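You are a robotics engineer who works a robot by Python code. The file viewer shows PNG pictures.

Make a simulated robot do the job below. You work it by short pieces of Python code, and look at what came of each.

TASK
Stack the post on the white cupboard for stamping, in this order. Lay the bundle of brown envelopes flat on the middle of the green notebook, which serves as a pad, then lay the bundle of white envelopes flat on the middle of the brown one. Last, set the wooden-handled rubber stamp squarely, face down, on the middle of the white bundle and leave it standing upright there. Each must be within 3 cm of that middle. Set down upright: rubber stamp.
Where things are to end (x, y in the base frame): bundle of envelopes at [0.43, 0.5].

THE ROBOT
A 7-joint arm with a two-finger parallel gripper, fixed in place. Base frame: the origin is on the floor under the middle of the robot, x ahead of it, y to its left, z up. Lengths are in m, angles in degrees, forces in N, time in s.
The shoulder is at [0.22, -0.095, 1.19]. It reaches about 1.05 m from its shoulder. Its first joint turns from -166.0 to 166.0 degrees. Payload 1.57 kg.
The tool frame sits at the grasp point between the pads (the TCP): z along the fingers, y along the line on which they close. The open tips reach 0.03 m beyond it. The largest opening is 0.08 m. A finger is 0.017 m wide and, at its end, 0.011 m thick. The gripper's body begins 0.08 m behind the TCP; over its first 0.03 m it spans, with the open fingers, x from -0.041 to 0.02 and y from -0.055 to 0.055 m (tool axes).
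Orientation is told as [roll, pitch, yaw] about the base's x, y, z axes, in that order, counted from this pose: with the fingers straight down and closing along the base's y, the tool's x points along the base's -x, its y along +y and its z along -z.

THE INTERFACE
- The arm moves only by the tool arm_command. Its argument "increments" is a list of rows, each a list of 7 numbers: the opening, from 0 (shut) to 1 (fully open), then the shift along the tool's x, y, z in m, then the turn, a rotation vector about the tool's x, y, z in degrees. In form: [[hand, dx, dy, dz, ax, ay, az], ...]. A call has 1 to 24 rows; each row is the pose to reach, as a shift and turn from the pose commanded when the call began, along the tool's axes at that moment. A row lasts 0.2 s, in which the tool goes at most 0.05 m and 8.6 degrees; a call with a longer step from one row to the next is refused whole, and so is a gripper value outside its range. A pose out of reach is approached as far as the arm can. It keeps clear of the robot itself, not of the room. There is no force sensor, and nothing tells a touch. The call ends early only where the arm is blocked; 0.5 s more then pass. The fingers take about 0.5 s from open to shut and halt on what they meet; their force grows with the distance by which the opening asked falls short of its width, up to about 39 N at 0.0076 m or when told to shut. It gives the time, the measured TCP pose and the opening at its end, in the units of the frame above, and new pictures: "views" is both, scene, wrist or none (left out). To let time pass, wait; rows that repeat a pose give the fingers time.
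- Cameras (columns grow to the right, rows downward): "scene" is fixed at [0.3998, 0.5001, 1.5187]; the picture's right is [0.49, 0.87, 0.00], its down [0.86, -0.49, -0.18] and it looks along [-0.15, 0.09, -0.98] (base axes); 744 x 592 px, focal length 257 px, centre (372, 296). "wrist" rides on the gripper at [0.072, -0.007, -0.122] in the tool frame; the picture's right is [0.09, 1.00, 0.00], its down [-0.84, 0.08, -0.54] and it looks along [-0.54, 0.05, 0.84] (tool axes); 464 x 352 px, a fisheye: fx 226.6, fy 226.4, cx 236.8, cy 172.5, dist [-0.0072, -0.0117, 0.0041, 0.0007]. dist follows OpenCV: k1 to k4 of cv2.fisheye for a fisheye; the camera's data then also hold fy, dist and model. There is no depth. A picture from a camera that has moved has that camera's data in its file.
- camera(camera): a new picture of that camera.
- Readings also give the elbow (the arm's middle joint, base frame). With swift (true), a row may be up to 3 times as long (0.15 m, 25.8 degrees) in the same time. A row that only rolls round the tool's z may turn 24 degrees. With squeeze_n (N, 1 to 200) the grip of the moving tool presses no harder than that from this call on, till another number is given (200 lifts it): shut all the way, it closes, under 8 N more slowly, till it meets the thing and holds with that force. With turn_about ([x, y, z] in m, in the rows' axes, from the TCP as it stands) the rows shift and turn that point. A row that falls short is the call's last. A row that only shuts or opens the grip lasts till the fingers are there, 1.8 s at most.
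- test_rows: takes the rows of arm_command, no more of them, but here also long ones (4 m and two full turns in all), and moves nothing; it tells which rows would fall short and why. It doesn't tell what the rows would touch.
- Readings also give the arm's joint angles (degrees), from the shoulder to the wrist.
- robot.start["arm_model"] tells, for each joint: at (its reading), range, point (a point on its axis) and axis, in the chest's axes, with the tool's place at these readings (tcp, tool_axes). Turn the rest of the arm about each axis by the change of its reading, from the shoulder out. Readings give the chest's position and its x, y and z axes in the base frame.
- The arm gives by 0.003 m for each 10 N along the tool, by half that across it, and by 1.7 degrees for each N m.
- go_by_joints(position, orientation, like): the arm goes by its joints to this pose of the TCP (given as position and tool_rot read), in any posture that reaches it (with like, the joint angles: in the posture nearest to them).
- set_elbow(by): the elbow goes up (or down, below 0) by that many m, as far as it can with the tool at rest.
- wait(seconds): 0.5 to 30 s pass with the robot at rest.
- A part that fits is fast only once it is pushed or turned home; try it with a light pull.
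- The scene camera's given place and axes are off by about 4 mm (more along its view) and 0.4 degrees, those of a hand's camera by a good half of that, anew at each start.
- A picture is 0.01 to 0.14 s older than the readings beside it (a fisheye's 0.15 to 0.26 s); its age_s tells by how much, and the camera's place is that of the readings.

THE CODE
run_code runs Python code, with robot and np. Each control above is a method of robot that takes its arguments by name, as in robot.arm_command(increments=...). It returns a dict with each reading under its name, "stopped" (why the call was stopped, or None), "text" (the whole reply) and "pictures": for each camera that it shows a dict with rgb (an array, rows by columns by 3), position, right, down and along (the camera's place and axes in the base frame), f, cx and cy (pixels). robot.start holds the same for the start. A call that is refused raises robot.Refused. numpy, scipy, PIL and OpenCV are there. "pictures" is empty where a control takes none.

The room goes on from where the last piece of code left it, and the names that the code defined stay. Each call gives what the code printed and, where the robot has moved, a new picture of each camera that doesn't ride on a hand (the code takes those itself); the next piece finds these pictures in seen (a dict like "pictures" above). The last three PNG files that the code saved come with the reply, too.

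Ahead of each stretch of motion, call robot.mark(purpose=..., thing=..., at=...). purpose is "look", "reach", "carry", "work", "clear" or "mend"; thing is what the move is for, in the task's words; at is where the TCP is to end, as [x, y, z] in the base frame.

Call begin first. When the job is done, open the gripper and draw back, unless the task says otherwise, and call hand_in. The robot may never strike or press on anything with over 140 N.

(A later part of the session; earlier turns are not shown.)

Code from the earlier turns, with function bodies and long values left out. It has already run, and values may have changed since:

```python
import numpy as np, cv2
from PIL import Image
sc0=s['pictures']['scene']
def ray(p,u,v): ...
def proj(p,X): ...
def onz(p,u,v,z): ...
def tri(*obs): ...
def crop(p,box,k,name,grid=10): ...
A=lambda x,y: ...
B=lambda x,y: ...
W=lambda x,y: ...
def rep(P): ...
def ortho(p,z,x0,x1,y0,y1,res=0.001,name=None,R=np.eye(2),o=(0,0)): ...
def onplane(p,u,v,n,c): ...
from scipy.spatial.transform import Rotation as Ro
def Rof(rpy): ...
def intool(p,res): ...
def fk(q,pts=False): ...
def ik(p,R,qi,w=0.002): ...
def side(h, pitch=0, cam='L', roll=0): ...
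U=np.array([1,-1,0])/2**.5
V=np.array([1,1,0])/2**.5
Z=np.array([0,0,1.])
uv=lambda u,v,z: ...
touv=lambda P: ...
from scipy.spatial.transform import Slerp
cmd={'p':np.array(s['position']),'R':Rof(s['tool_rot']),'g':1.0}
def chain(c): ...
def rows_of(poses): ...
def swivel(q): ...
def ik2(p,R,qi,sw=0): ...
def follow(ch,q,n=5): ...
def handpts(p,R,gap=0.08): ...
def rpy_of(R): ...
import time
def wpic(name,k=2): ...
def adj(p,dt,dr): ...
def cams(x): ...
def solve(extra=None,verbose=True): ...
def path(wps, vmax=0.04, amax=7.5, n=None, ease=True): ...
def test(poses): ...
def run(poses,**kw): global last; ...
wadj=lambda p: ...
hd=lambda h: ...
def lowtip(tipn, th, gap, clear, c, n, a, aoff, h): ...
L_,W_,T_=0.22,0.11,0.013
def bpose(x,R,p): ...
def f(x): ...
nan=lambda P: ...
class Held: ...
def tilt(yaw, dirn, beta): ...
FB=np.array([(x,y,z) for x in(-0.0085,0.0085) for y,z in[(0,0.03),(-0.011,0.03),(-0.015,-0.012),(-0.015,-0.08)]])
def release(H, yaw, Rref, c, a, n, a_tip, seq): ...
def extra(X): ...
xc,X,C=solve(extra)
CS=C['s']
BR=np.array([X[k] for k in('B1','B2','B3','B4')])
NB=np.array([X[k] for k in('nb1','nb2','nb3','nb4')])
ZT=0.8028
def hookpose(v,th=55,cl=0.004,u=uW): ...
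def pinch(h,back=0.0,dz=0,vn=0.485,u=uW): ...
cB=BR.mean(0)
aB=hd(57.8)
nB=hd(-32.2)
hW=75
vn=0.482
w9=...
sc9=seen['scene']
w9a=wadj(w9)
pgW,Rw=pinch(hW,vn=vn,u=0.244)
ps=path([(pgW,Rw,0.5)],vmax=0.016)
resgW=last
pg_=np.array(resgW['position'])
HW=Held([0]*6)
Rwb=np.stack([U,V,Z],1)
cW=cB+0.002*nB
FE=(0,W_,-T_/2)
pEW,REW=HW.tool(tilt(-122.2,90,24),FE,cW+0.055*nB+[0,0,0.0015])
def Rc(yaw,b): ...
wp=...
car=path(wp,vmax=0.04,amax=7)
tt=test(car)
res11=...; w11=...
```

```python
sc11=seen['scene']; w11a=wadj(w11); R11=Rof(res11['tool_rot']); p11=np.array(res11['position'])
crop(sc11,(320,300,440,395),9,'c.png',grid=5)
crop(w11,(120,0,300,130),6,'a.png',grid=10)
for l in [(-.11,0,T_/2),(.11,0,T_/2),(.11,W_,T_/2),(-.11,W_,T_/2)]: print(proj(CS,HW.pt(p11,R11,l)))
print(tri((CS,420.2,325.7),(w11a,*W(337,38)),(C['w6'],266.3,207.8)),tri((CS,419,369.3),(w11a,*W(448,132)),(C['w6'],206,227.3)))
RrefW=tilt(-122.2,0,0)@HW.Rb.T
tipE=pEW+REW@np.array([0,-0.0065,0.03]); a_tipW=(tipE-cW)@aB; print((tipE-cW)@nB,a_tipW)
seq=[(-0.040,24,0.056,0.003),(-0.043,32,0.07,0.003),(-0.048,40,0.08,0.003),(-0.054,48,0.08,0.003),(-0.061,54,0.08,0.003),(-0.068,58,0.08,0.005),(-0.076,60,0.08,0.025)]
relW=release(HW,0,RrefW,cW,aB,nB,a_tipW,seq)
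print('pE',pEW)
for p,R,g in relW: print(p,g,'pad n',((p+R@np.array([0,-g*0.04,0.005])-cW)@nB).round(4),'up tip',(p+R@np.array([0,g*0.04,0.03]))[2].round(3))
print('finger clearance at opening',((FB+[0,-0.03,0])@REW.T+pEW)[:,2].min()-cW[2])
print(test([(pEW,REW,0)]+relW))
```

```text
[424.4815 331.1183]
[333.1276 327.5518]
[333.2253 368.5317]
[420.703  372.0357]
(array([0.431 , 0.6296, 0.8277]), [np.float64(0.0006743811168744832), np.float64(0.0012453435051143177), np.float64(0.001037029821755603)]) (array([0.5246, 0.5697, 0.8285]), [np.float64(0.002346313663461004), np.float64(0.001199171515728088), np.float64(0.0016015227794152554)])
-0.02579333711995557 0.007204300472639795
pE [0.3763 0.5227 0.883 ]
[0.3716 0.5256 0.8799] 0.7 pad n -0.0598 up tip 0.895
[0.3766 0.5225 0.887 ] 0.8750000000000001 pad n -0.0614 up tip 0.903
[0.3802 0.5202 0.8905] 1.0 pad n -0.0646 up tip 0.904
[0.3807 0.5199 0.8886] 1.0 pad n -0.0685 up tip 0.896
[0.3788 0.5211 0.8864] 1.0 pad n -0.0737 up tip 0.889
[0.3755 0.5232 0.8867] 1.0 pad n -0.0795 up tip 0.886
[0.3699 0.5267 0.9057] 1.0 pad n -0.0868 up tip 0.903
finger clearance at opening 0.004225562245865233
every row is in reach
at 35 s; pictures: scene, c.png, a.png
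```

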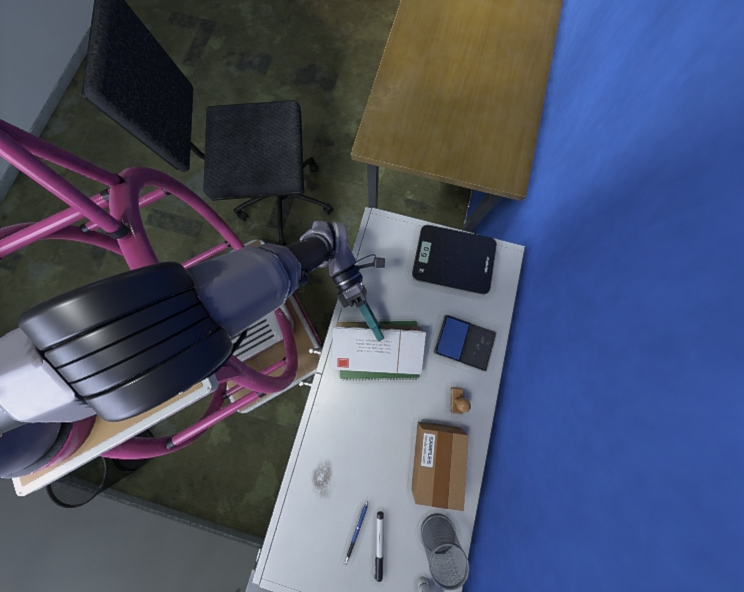

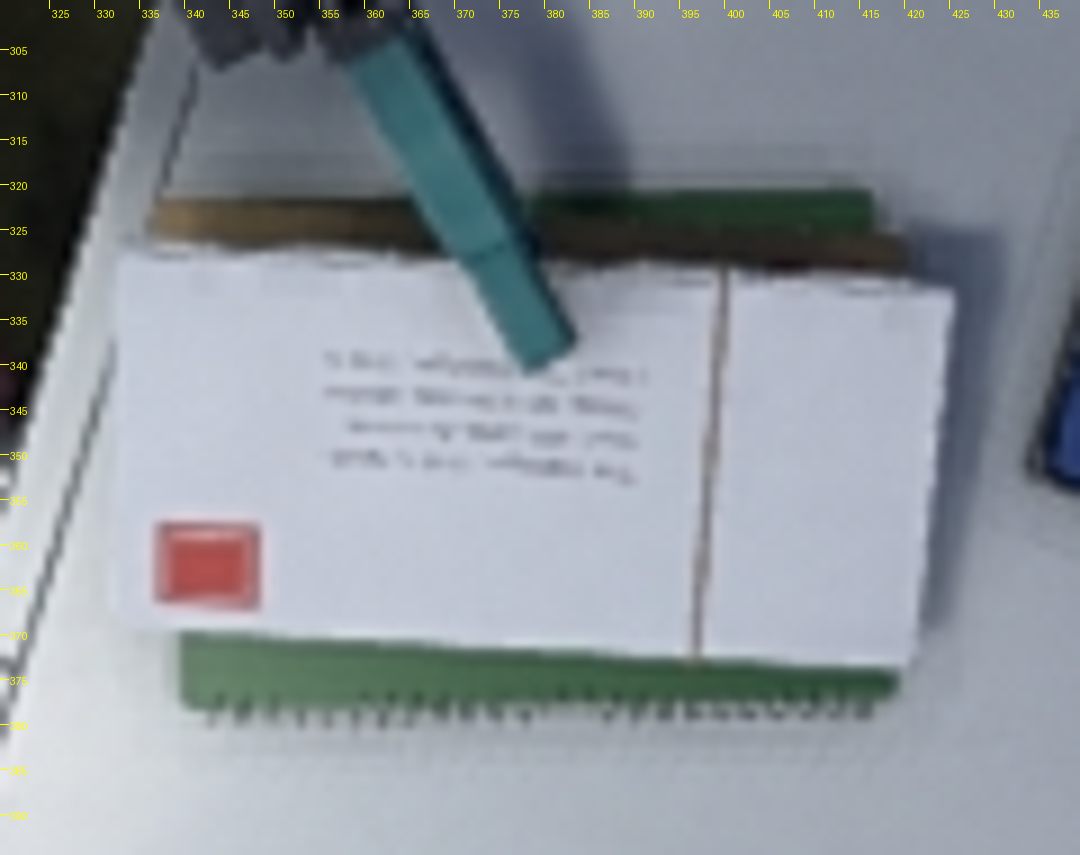

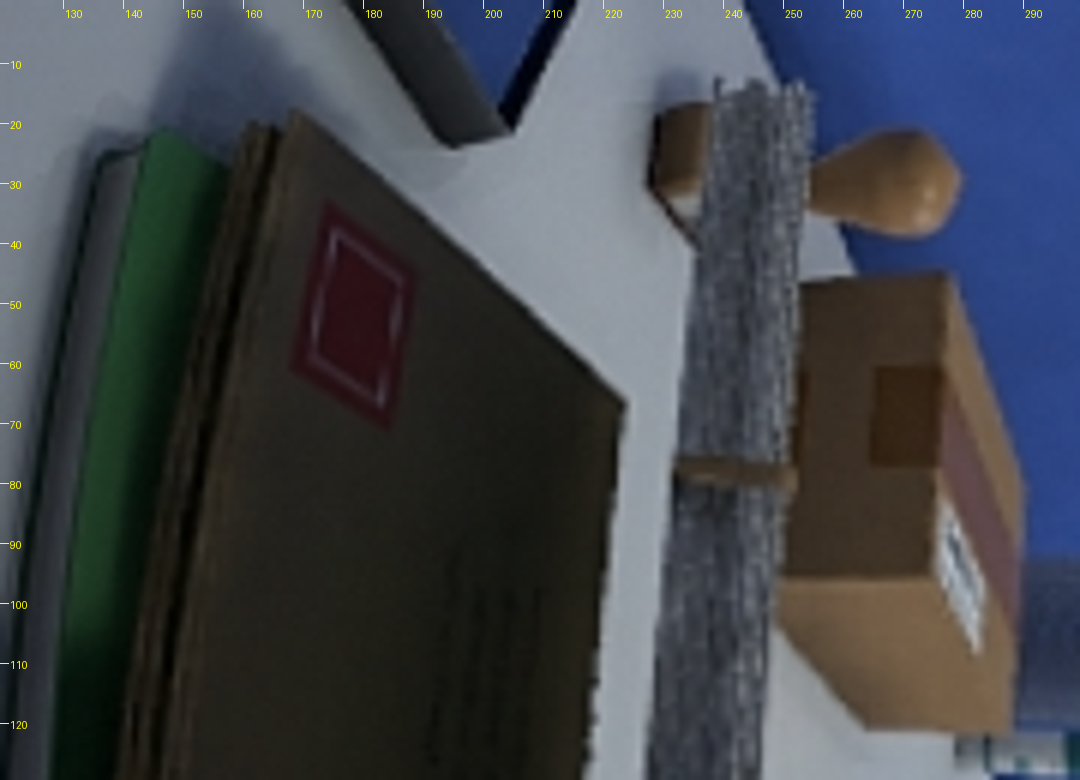

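```python
sh=-0.007*nB+np.array([0,0,-0.001])
robot.mark(purpose='carry',thing='bundle of white envelopes',at=(pEW+sh).tolist())
run([(pEW+sh*0.8+[0,0,0.003],REW,0),(pEW+sh,REW,0),(pEW+sh,REW,0.75)])
sh2=-0.005*nB+np.array([0,0,-0.0005])
rl=[(p+sh2,R,g) for p,R,g in relW[1:]]
robot.mark(purpose='clear',thing='bundle of white envelopes',at=rl[-1][0].tolist())
res12=run(rl); time.sleep(0.3); w12=wpic('w12.png',3)
```

```text
t 36.5 uvz [-0.1114  0.6349  0.8816] err [-0.0001  0.0013 -0.0004] [ 0.2 -0.  -0.3] gap 0.0599 q [-78.3, 74.5, 26.1, 84.4, 121.4, -112.7, 114.7] stopped None
t 38.3 uvz [-0.1155  0.6332  0.9046] err [ 0.0004  0.     -0.0006] [-0.  -0.1 -0.1] gap 0.0801 q [-59.6, 65.5, 43.0, 99.6, 103.4, -85.0, 116.6] stopped None
at 38 s; pictures: scene, w12.png
```

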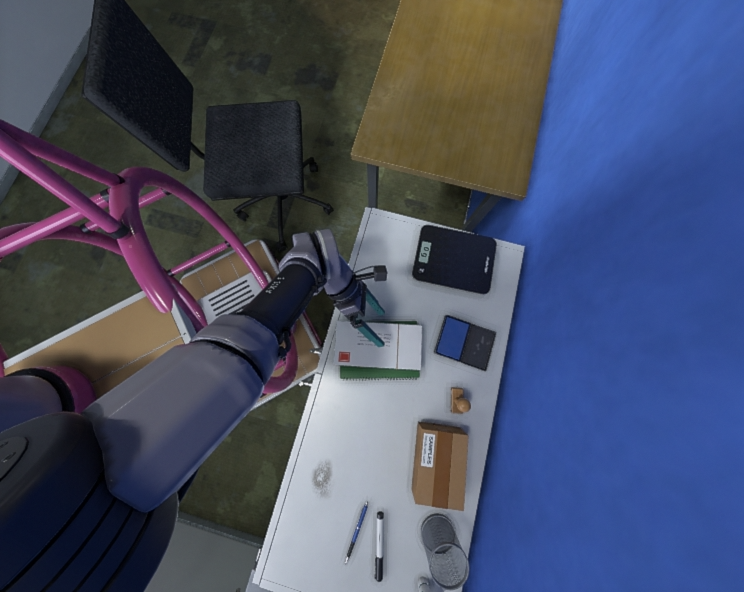

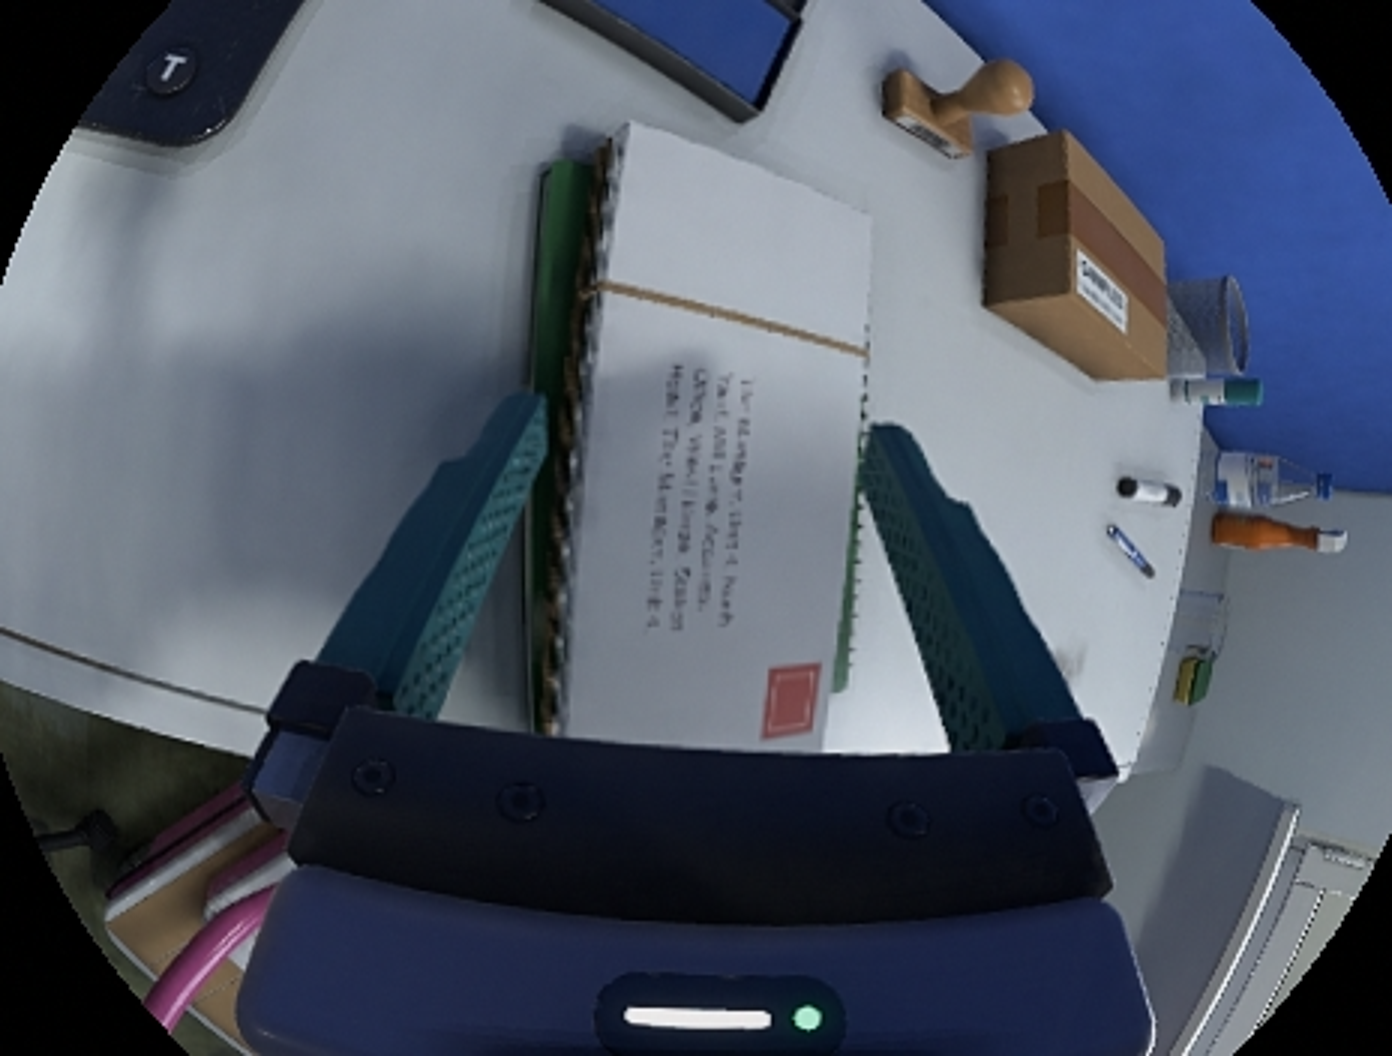

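```python
sc12=seen['scene']; w12a=wadj(w12)
crop(w12,(285,10,365,75),14,'a.png',grid=5)
crop(sc12,(440,378,480,422),22,'b.png',grid=5)
crop(sc12,(320,300,440,395),9,'c.png',grid=5)
```

```text
at 38 s; pictures: a.png, b.png, c.png
```

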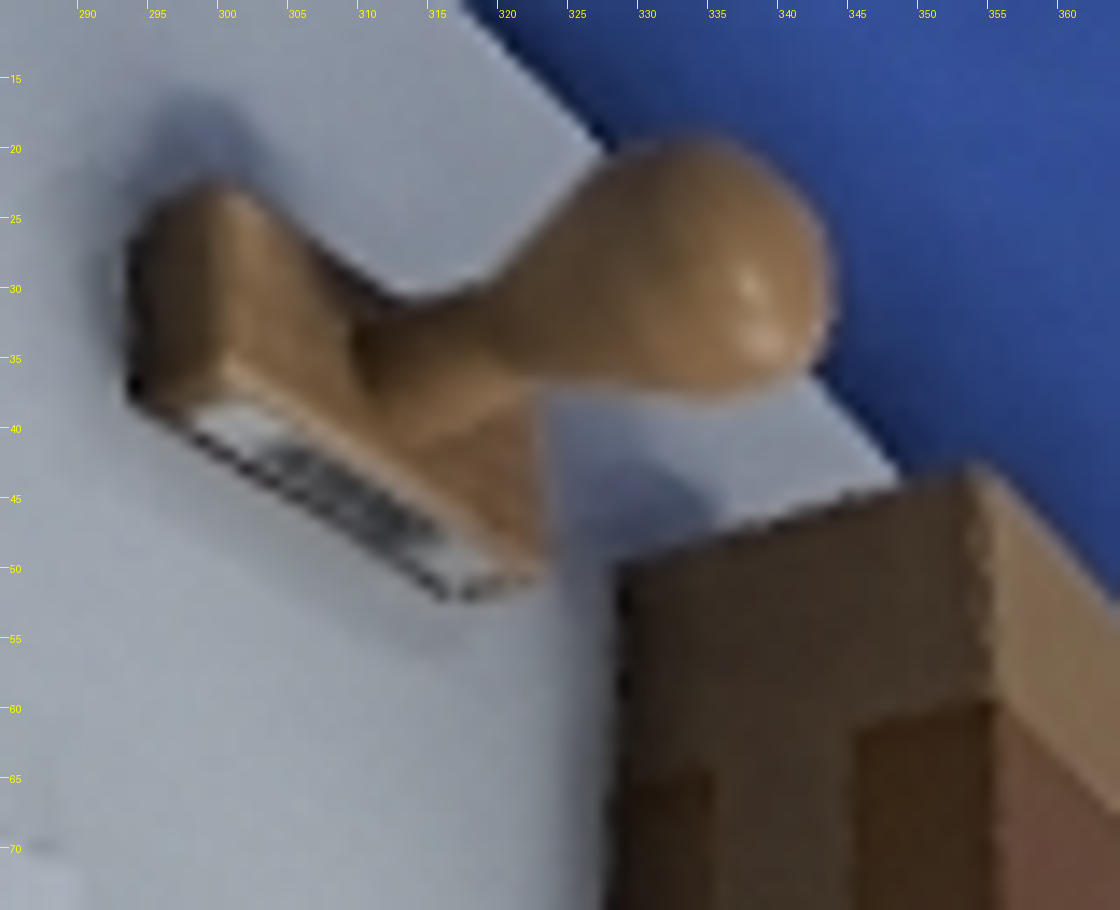

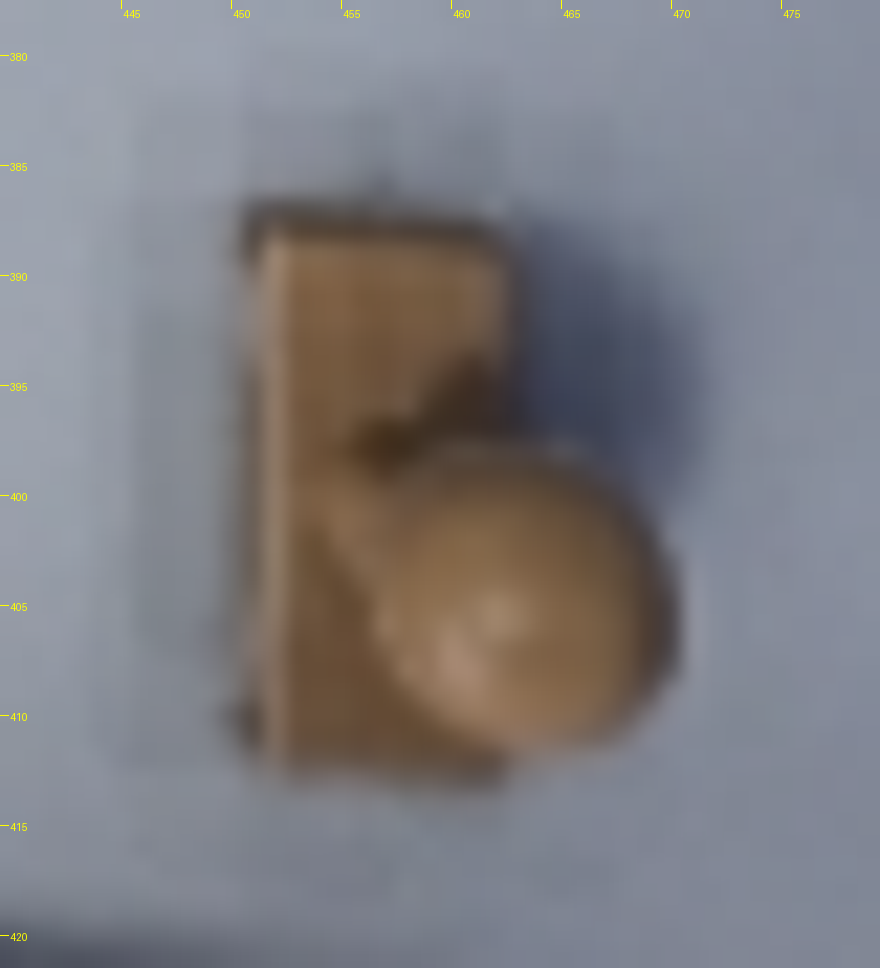

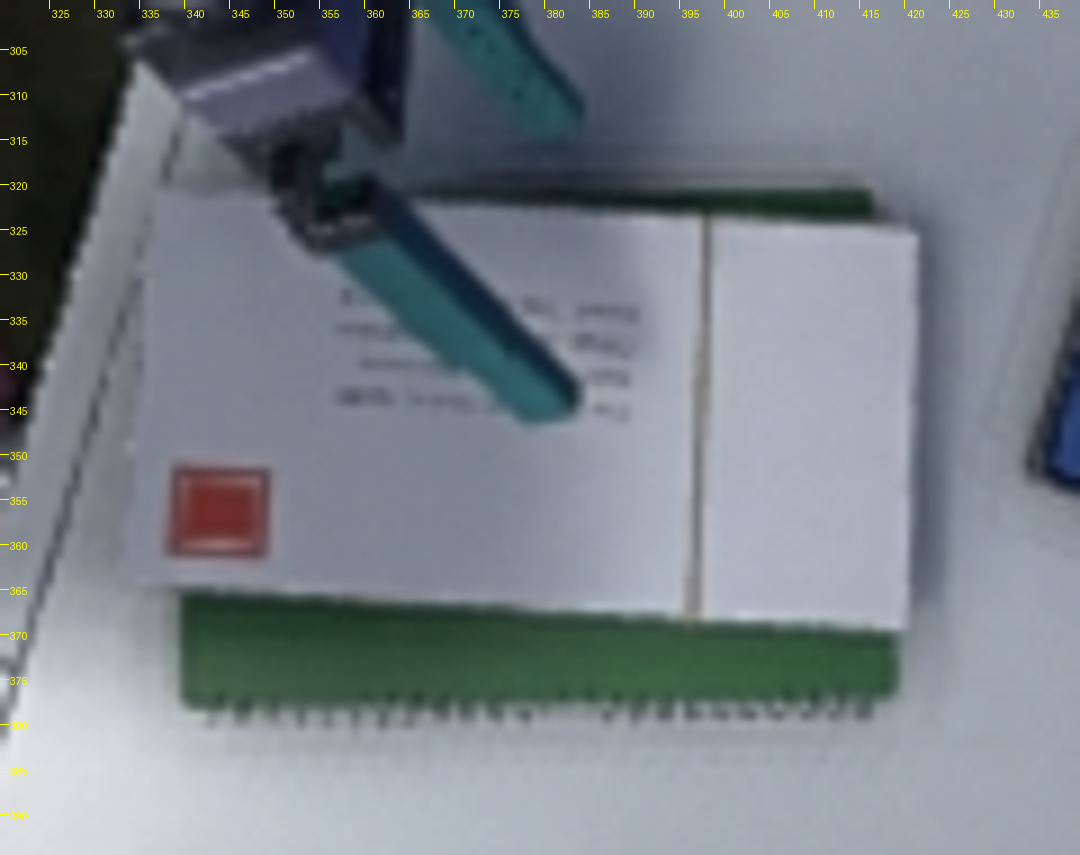

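```python
print('white top',tri((CS,421.5,325.3),(w12a,629/3-.5,121/3-.5)),tri((CS,420.3,369.6),(w12a,871/3-.5,213/3-.5)))
ZW=0.8425
WT=np.array([onz(CS,*q,ZW) for q in [(336.3,321),(421.5,325.3),(420.3,369.6),(333,364.6)]]); rep(WT)
kn,e=tri((CS,463.4,404.8),(w12a,334.5,28.7),(w11a,270.3,29.8),(w9a,253.3,70.3)); print('knob',kn,e,'dia',2*9.6/226*np.linalg.norm(kn-w12a['position']),13.6/257*((kn-CS['position'])@CS['along']))
for a,b in [((451.5,388.3),(300.5,35.5)),((462.7,388.7),(300.5,22.3)),((451.7,412.8),(323.5,50.7))]: print('block top',tri((CS,*a),(w12a,*b)))
print('block bottom',onz(w12a,293.5,38,ZT),onz(w12a,316.5,52.7,ZT))
SB=np.array([onz(CS,*q,0.822) for q in [(451.5,388.3),(462.7,388.7),(463,413.2),(451.7,412.8)]]); rep(SB)
print('box top',tri((CS,*B(690,237)),(w12a,357,97)),tri((CS,*B(873,260)),(w12a,354.5,42.5)))
print(cmd['R'])
```

```text
white top (array([0.4319, 0.6306, 0.8409]), [np.float64(1.0342651204247875e-05), np.float64(1.0342651204196156e-05)]) (array([0.5265, 0.5708, 0.8399]), [np.float64(0.0014881585256633115), np.float64(0.0014881585256632586)])
[[0.3116 0.442  0.8425]
 [0.4318 0.6303 0.8425]
 [0.5259 0.5691 0.8425]
 [0.4051 0.382  0.8425]]
 sides [np.float64(0.2234), np.float64(0.1123), np.float64(0.2226), np.float64(0.1112)] ang [np.float64(57.4), np.float64(-33.1), np.float64(-122.8), np.float64(147.3)] c [0.4186 0.5058 0.8425]
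knob [0.6407 0.6157 0.8636] [np.float64(0.0028587498001173615), np.float64(0.0005426227162466547), np.float64(0.0007880297394219327), np.float64(0.0032549267054645193)] dia 0.03212736701184544 0.032769812900365895
block top (array([0.6111, 0.6195, 0.8167]), [np.float64(0.0017323661744142957), np.float64(0.0017323661744142892)])
block top (array([0.6263, 0.6434, 0.8171]), [np.float64(0.0008938111513044176), np.float64(0.0008938111513043472)])
block top (array([0.6626, 0.5873, 0.8157]), [np.float64(0.0014633799281835967), np.float64(0.0014633799281837199)])
block bottom [0.6099 0.6218 0.8028] [0.6586 0.5889 0.8028]
[[0.6096 0.6169 0.822 ]
 [0.6247 0.6415 0.822 ]
 [0.6752 0.6096 0.822 ]
 [0.6601 0.5851 0.822 ]]
 sides [np.float64(0.0289), np.float64(0.0597), np.float64(0.0288), np.float64(0.0598)] ang [np.float64(58.4), np.float64(-32.3), np.float64(-121.6), np.float64(147.8)] c [0.6424 0.6132 0.822 ]
box top (array([0.6404, 0.5008, 0.863 ]), [np.float64(0.001349542713826091), np.float64(0.001349542713825901)]) (array([0.7054, 0.5883, 0.8611]), [np.float64(0.0011035028862693586), np.float64(0.0011035028862690392)])
[[ 0.2499  0.7328  0.6329]
 [ 0.866  -0.4615  0.1924]
 [ 0.433   0.5    -0.75  ]]
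at 38 s; pictures: none, as the robot has not moved
```

```python
yS=hd(-32.3); zS=hd(57.7)*np.cos(np.radians(62))-Z*np.sin(np.radians(62)); RS=np.stack([np.cross(yS,zS),yS,zS],1)
K=np.array([0.6415,0.6155,0.8635])
Rm=Slerp([0,1],Ro.from_matrix([cmd['R'],RS]))
ap=path([(np.array([0.41,0.54,0.94]),Rm(0.25).as_matrix(),0.9),(np.array([0.55,0.565,0.955]),Rm(0.8).as_matrix(),0.75),(K-0.075*zS,RS,0.7),(K-0.05*zS,RS,0.7)],vmax=0.04)
Kend=np.array([WT.mean(0)[0]+0.001,WT.mean(0)[1],K[2]+0.8415-ZT])
print(robot.test_rows(increments=rows_of(ap+[(K,RS,0.7),(K+[0,0,0.07],RS,0),(Kend+[0,0,0.03],RS,0),(Kend,RS,0),(Kend-0.1*zS,RS,0.8)]))['text'])
tt=test(ap); print(len(ap),tt)
if 'every row' in tt:
    robot.mark(purpose='reach',thing='rubber stamp',at=K.tolist())
    res13=run(ap); time.sleep(0.3); w13=wpic('w13.png',3)
```

```text
every row is in reach
10 every row is in reach
t 41.8 uvz [0.0232 0.8671 0.9081] err [0.0005 0.001  0.0005] [ 0.2 -0.2  0.1] gap 0.0559 q [-29.8, 78.3, 59.8, 74.6, 100.9, -52.8, 66.8] stopped None
at 42 s; pictures: scene, w13.png
```

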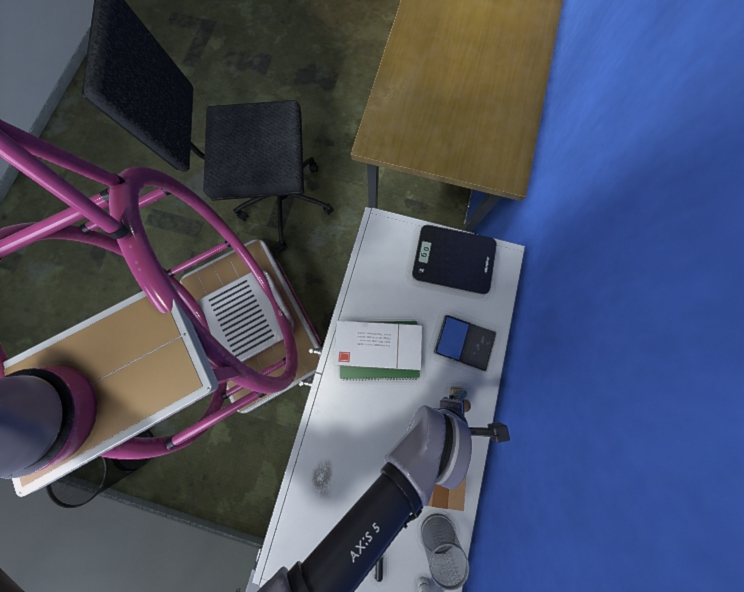

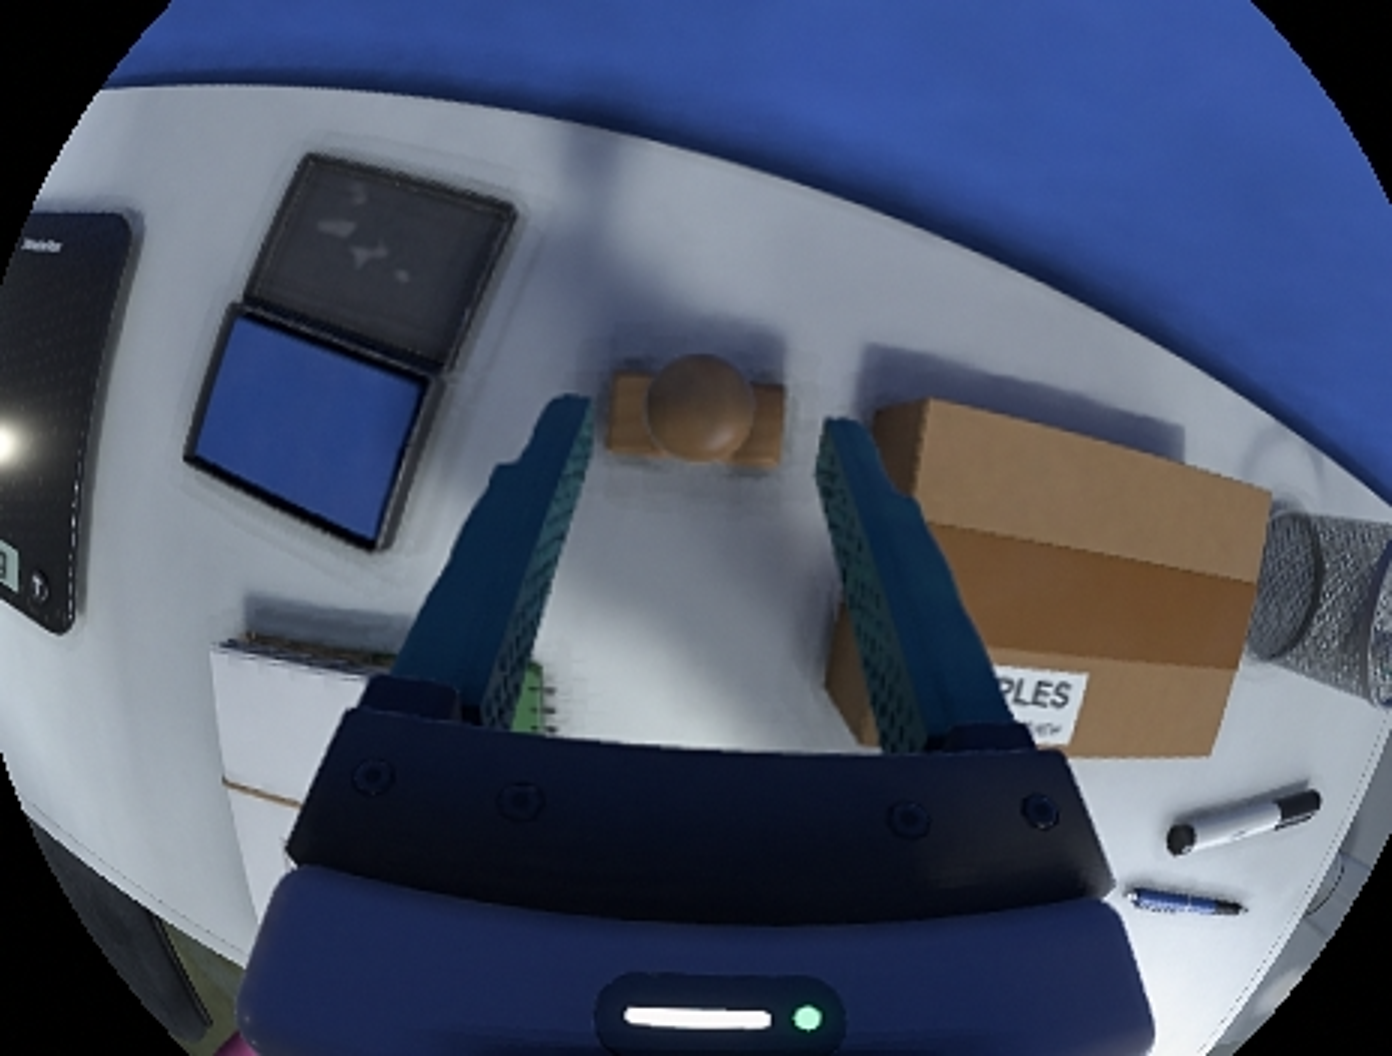

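```python
w13a=wadj(w13); sc13=seen['scene']
k2=onz(w13a,233.2,135.5,0.8635); print(k2,tri((w13a,233.2,135.5),(w12a,334.5,28.7),(w11a,270.3,29.8)))
K2=k2.copy()
assert np.linalg.norm(K2-K)<0.006
pK=K2-0.004*zS
run(path([(pK,RS,0.6)],vmax=0.02))
run([(pK,RS,0.0)],squeeze_n=20); resK=last
time.sleep(0.3); w14=wpic('w14.png',2)
```

```text
[0.642  0.616  0.8635] (array([0.6419, 0.616 , 0.8638]), [np.float64(0.00011753468578346005), np.float64(0.0004913968082911156), np.float64(0.0004422949362315615)])
t 43.5 uvz [0.0192 0.8878 0.8675] err [ 0.0003 -0.0002  0.0005] [-0.2 -0.1 -0.1] gap 0.0486 q [-32.5, 83.7, 59.7, 67.0, 99.5, -51.8, 63.2] stopped None
t 45.2 uvz [0.0194 0.8879 0.8677] err [ 0.0006 -0.0003  0.0007] [ 0.1 -0.1  0.1] gap 0.0301 q [-32.5, 83.8, 59.7, 66.9, 99.6, -51.7, 63.1] stopped None
at 45 s; pictures: scene, w14.png
```

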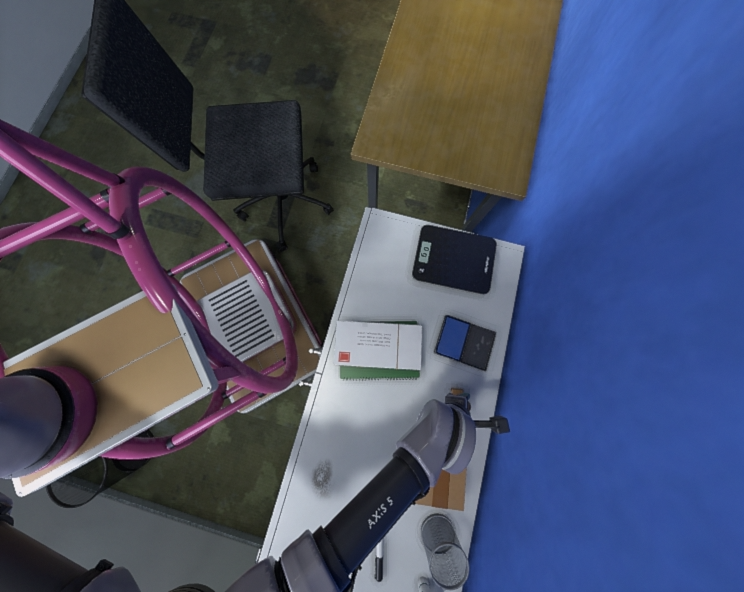

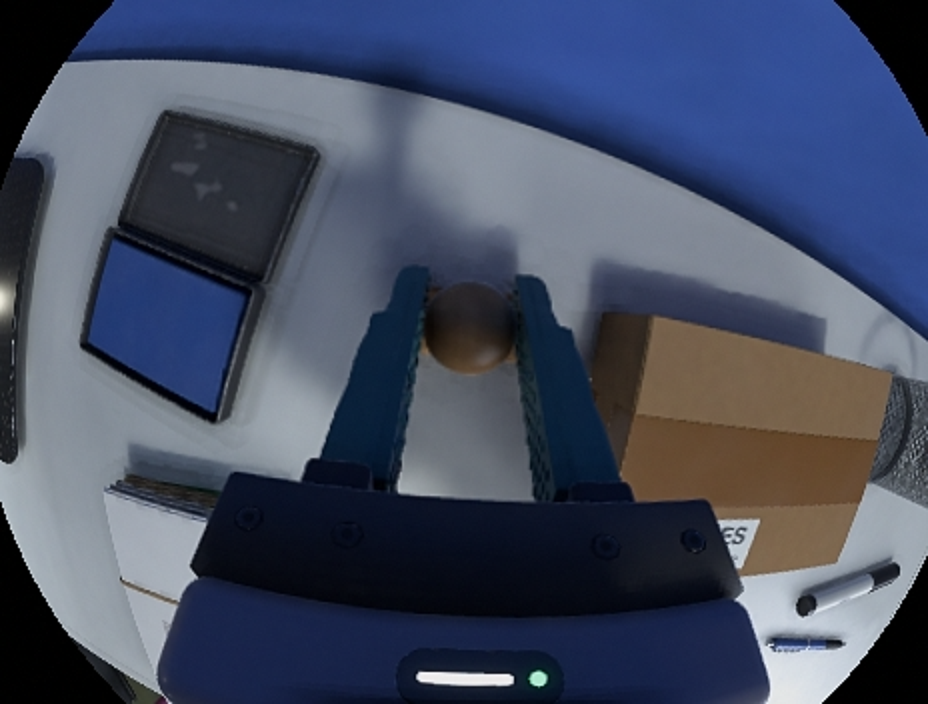

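```python
cWh=WT.mean(0)
off=np.array(resK['position'])-K2
pS=np.array([cWh[0]+0.0005,cWh[1],0.8635+0.0383])+off; print(pS)
car=path([(pK+[-0.003,-0.002,0.035],RS,0),(pK+[-0.06,-0.03,0.075],RS,0),(pS+[0.04,0.02,0.036],RS,0),(pS+[0,0,0.009],RS,0)],vmax=0.033)
tt=test(car); print(len(car),tt)
if 'every row' in tt:
    robot.mark(purpose='carry',thing='rubber stamp',at=pS.tolist())
    res15=run(car); time.sleep(0.3); w15=wpic('w15.png',3)
```

```text
[0.4186 0.5039 0.906 ]
12 every row is in reach
t 48.0 uvz [-0.0624  0.6527  0.9153] err [-0.0012  0.0018  0.0003] [ 0.1 -0.2  0.1] gap 0.0301 q [-33.6, 66.2, 56.4, 110.8, 84.0, -58.3, 113.2] stopped None
at 48 s; pictures: scene, w15.png
```

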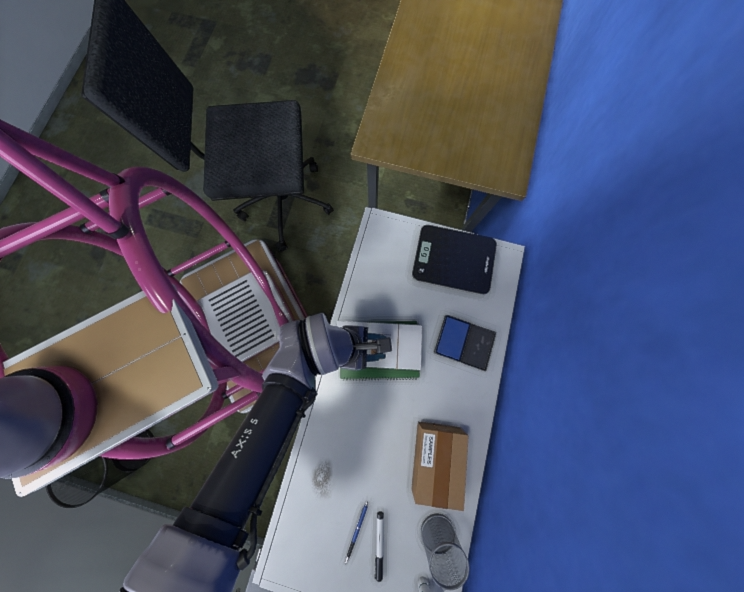

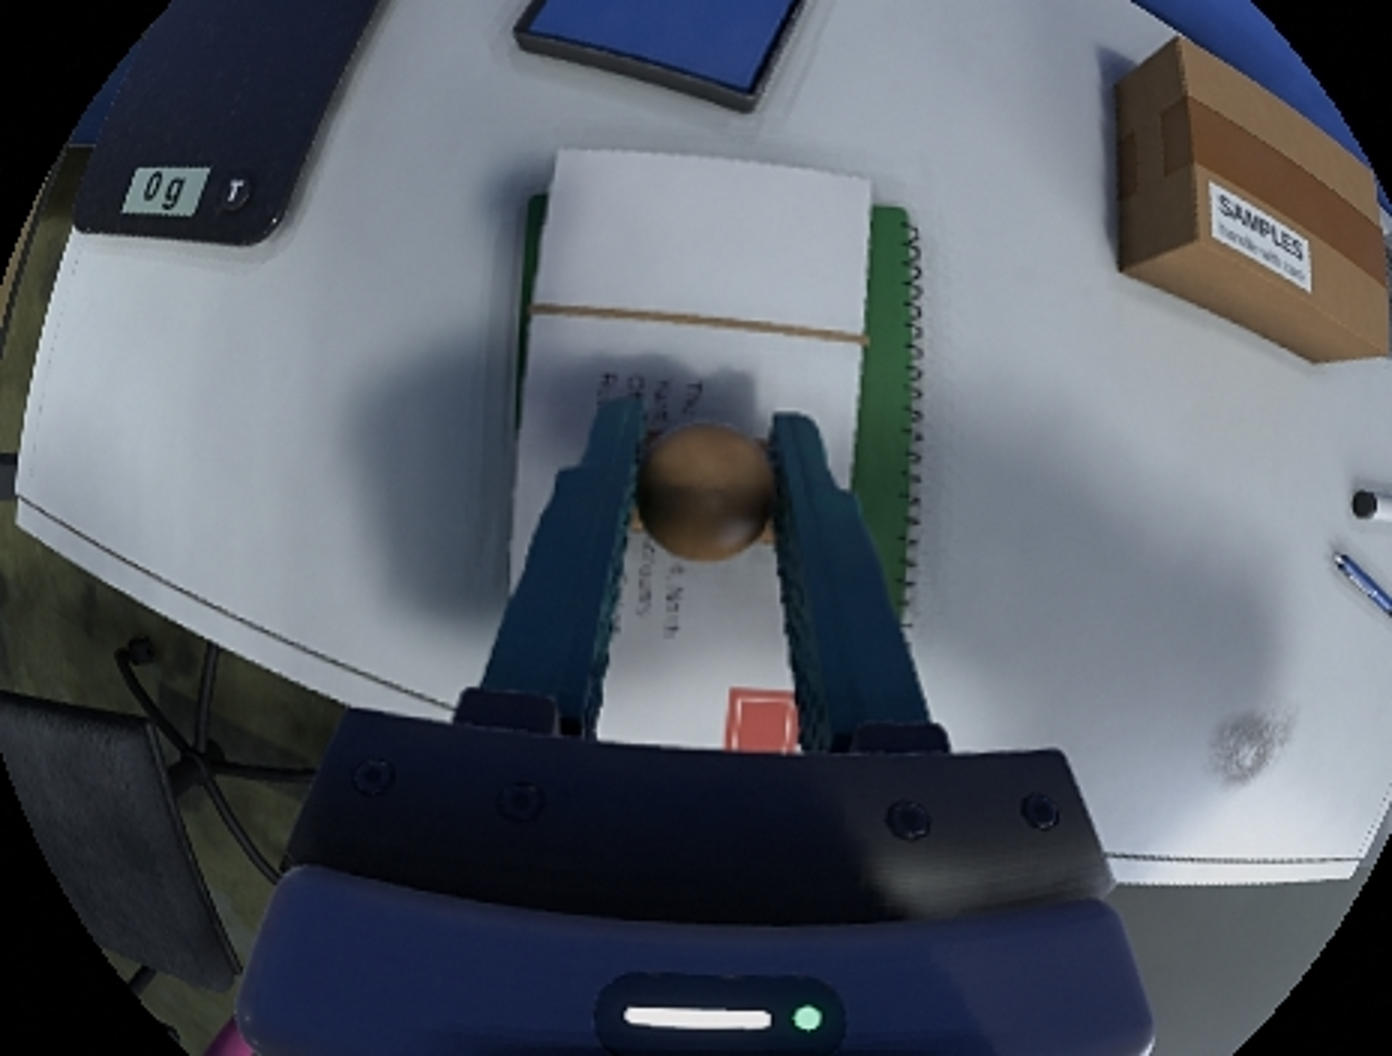

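```python
w15a=wadj(w15)
print(tri((w15a,559/3-.5,149/3-.5),(w12a,629/3-.5,121/3-.5)),tri((w15a,871/3-.5,179/3-.5),(w12a,871/3-.5,213/3-.5)))
pD=pS+[0.0005,-0.0005,-0.001]
run([(pD+[0,0,0.004],RS,0),(pD+[0,0,0.001],RS,0),(pD,RS,0)])
robot.mark(purpose='clear',thing='rubber stamp',at=(pD-0.09*zS+[0,0,0.05]).tolist())
run([(pD,RS,0.7)])
up=path([(pD-0.05*zS,RS,0.9),(pD-0.08*zS+[0,0,0.06],RS,1.0)],vmax=0.03)
print(test(up))
res16=run(up); time.sleep(0.5); w16=wpic('w16.png',3)
```

```text
(array([0.431 , 0.6302, 0.8421]), [np.float64(2.5170244899452003e-05), np.float64(2.51702448994043e-05)]) (array([0.5232, 0.5717, 0.8426]), [np.float64(0.0006443971371361472), np.float64(0.0006443971371363207)])
t 48.9 uvz [-0.0589  0.6517  0.9087] err [ 0.0001 -0.0009  0.0037] [0.  0.1 0. ] gap 0.0301 q [-33.5, 67.3, 56.4, 110.8, 82.8, -58.9, 113.9] stopped None
t 49.6 uvz [-0.0593  0.6522  0.9047] err [ 0.0001 -0.0003 -0.0003] [ 0.1  0.1 -0. ] gap 0.0564 q [-33.4, 67.6, 56.3, 110.7, 82.4, -58.9, 114.1] stopped None
every row is in reach
t 51.5 uvz [-0.0506  0.6162  1.0356] err [ 0.0008 -0.0002 -0.    ] [0.3 0.  0.1] gap 0.0791 q [-28.1, 52.1, 65.1, 118.0, 98.6, -58.3, 108.2] stopped None
at 51 s; pictures: scene, w16.png
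```

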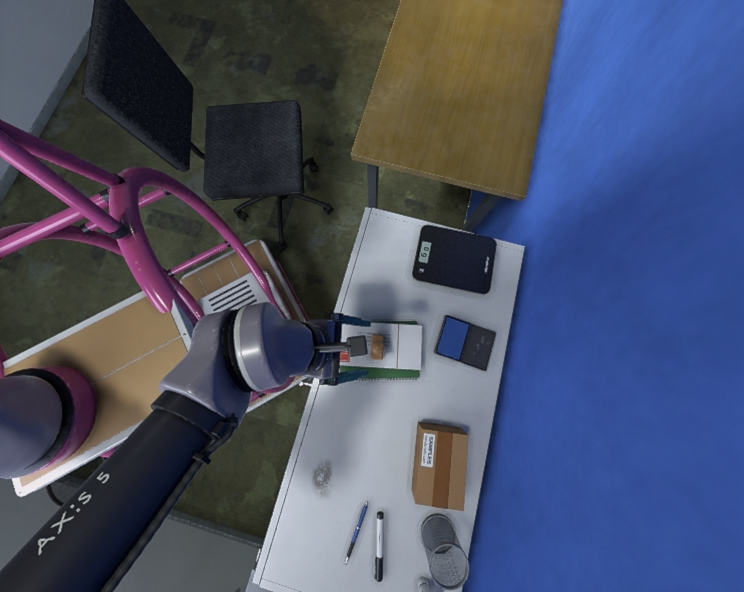

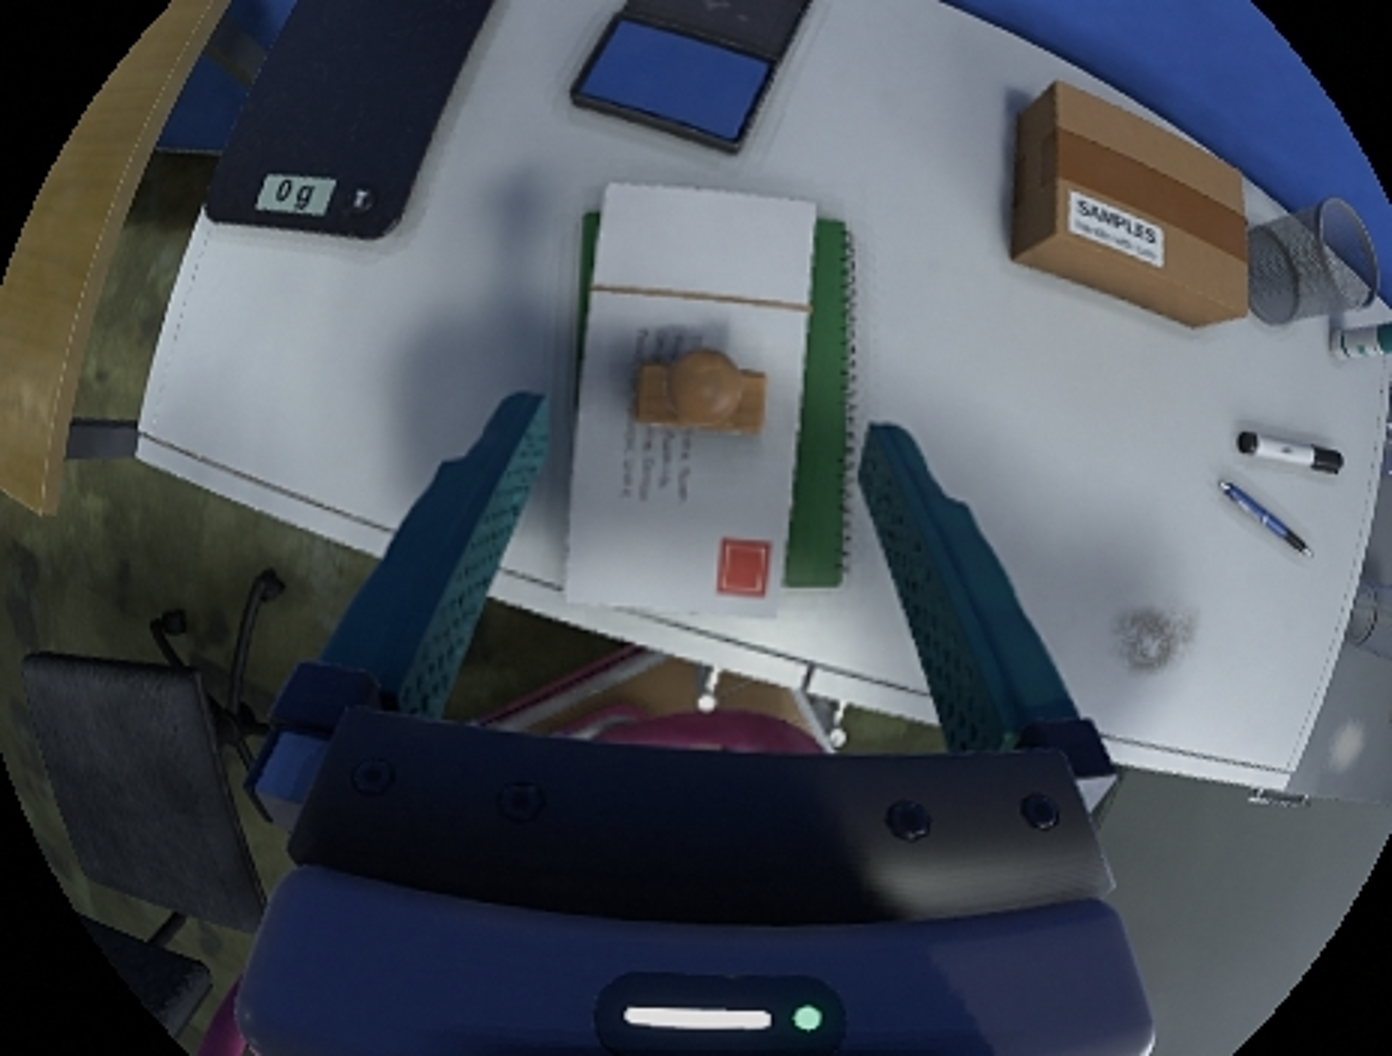

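```python
w16a=wadj(w16); sc16=seen['scene']; T3=lambda x,y:(x/3-.5,y/3-.5)
Wf=np.array([onz(w16a,*T3(*q),0.842) for q in [(607,183),(816,201),(777,616),(566,600)]]); rep(Wf)
Sf=np.array([onz(w16a,*T3(*q),0.8565) for q in [(640,362),(767,372),(762,434),(636,423)]]); rep(Sf)
kf=onz(w16a,*T3(706,386),0.9025); print('knob',kf)
print('notebook corners',[onz(w16a,*T3(*q),0.814) for q in [(584,211),(843,220),(840,587)]],NB)
print('brown-notebook',np.linalg.norm((BR.mean(0)-NB.mean(0))[:2]),'white-brown',np.linalg.norm((Wf.mean(0)-BR.mean(0))[:2]),'stamp-white',np.linalg.norm((Sf.mean(0)-Wf.mean(0))[:2]))
box=(250,180,550,592)
a=Image.fromarray(sc0['rgb']).crop(box).resize((600,824),Image.BICUBIC); b=Image.fromarray(sc16['rgb']).crop(box).resize((600,824),Image.BICUBIC)
Image.fromarray(np.hstack([a,b])).save('cmp.png')
```

```text
[[0.4318 0.6294 0.842 ]
 [0.5256 0.5709 0.842 ]
 [0.4061 0.3865 0.842 ]
 [0.314  0.444  0.842 ]]
 sides [np.float64(0.1105), np.float64(0.2197), np.float64(0.1086), np.float64(0.2196)] ang [np.float64(-32.0), np.float64(-123.0), np.float64(148.0), np.float64(57.5)] c [0.4194 0.5077 0.842 ]
[[0.4035 0.5308 0.8565]
 [0.4555 0.4987 0.8565]
 [0.4395 0.4731 0.8565]
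 [0.3884 0.5054 0.8565]]
 sides [np.float64(0.0611), np.float64(0.0302), np.float64(0.0605), np.float64(0.0295)] ang [np.float64(-31.7), np.float64(-122.1), np.float64(147.7), np.float64(59.2)] c [0.4217 0.502  0.8565]
knob [0.4225 0.5019 0.9025]
notebook corners [array([0.4154, 0.6322, 0.814 ]), array([0.5446, 0.5617, 0.814 ]), array([0.4454, 0.3768, 0.814 ])] [[0.3143 0.4494 0.8142]
 [0.4147 0.6306 0.8146]
 [0.5463 0.5599 0.8131]
 [0.4434 0.3767 0.8151]]
brown-notebook 0.011347183561607712 white-brown 0.002502182477461812 stamp-white 0.006191121536490223
at 51 s; pictures: cmp.png
```

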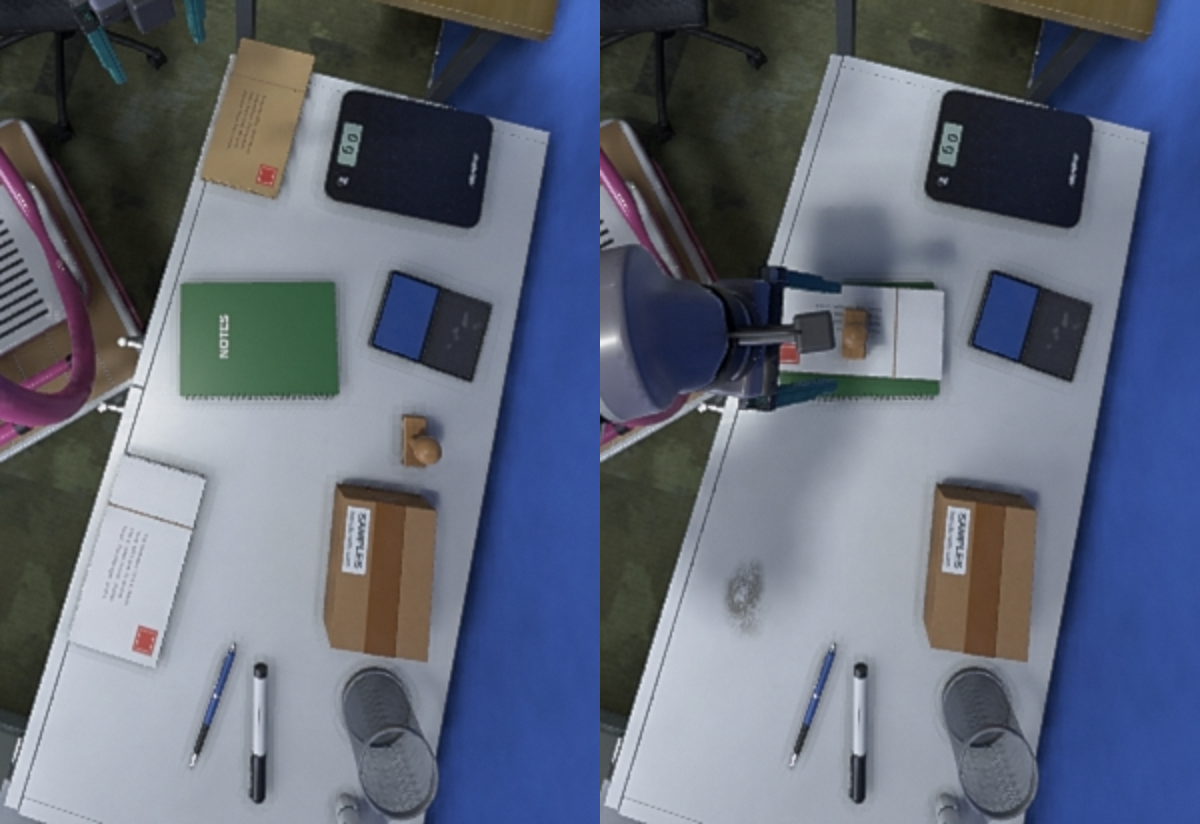

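Request:
hand_in()

```text
Handed in.
```

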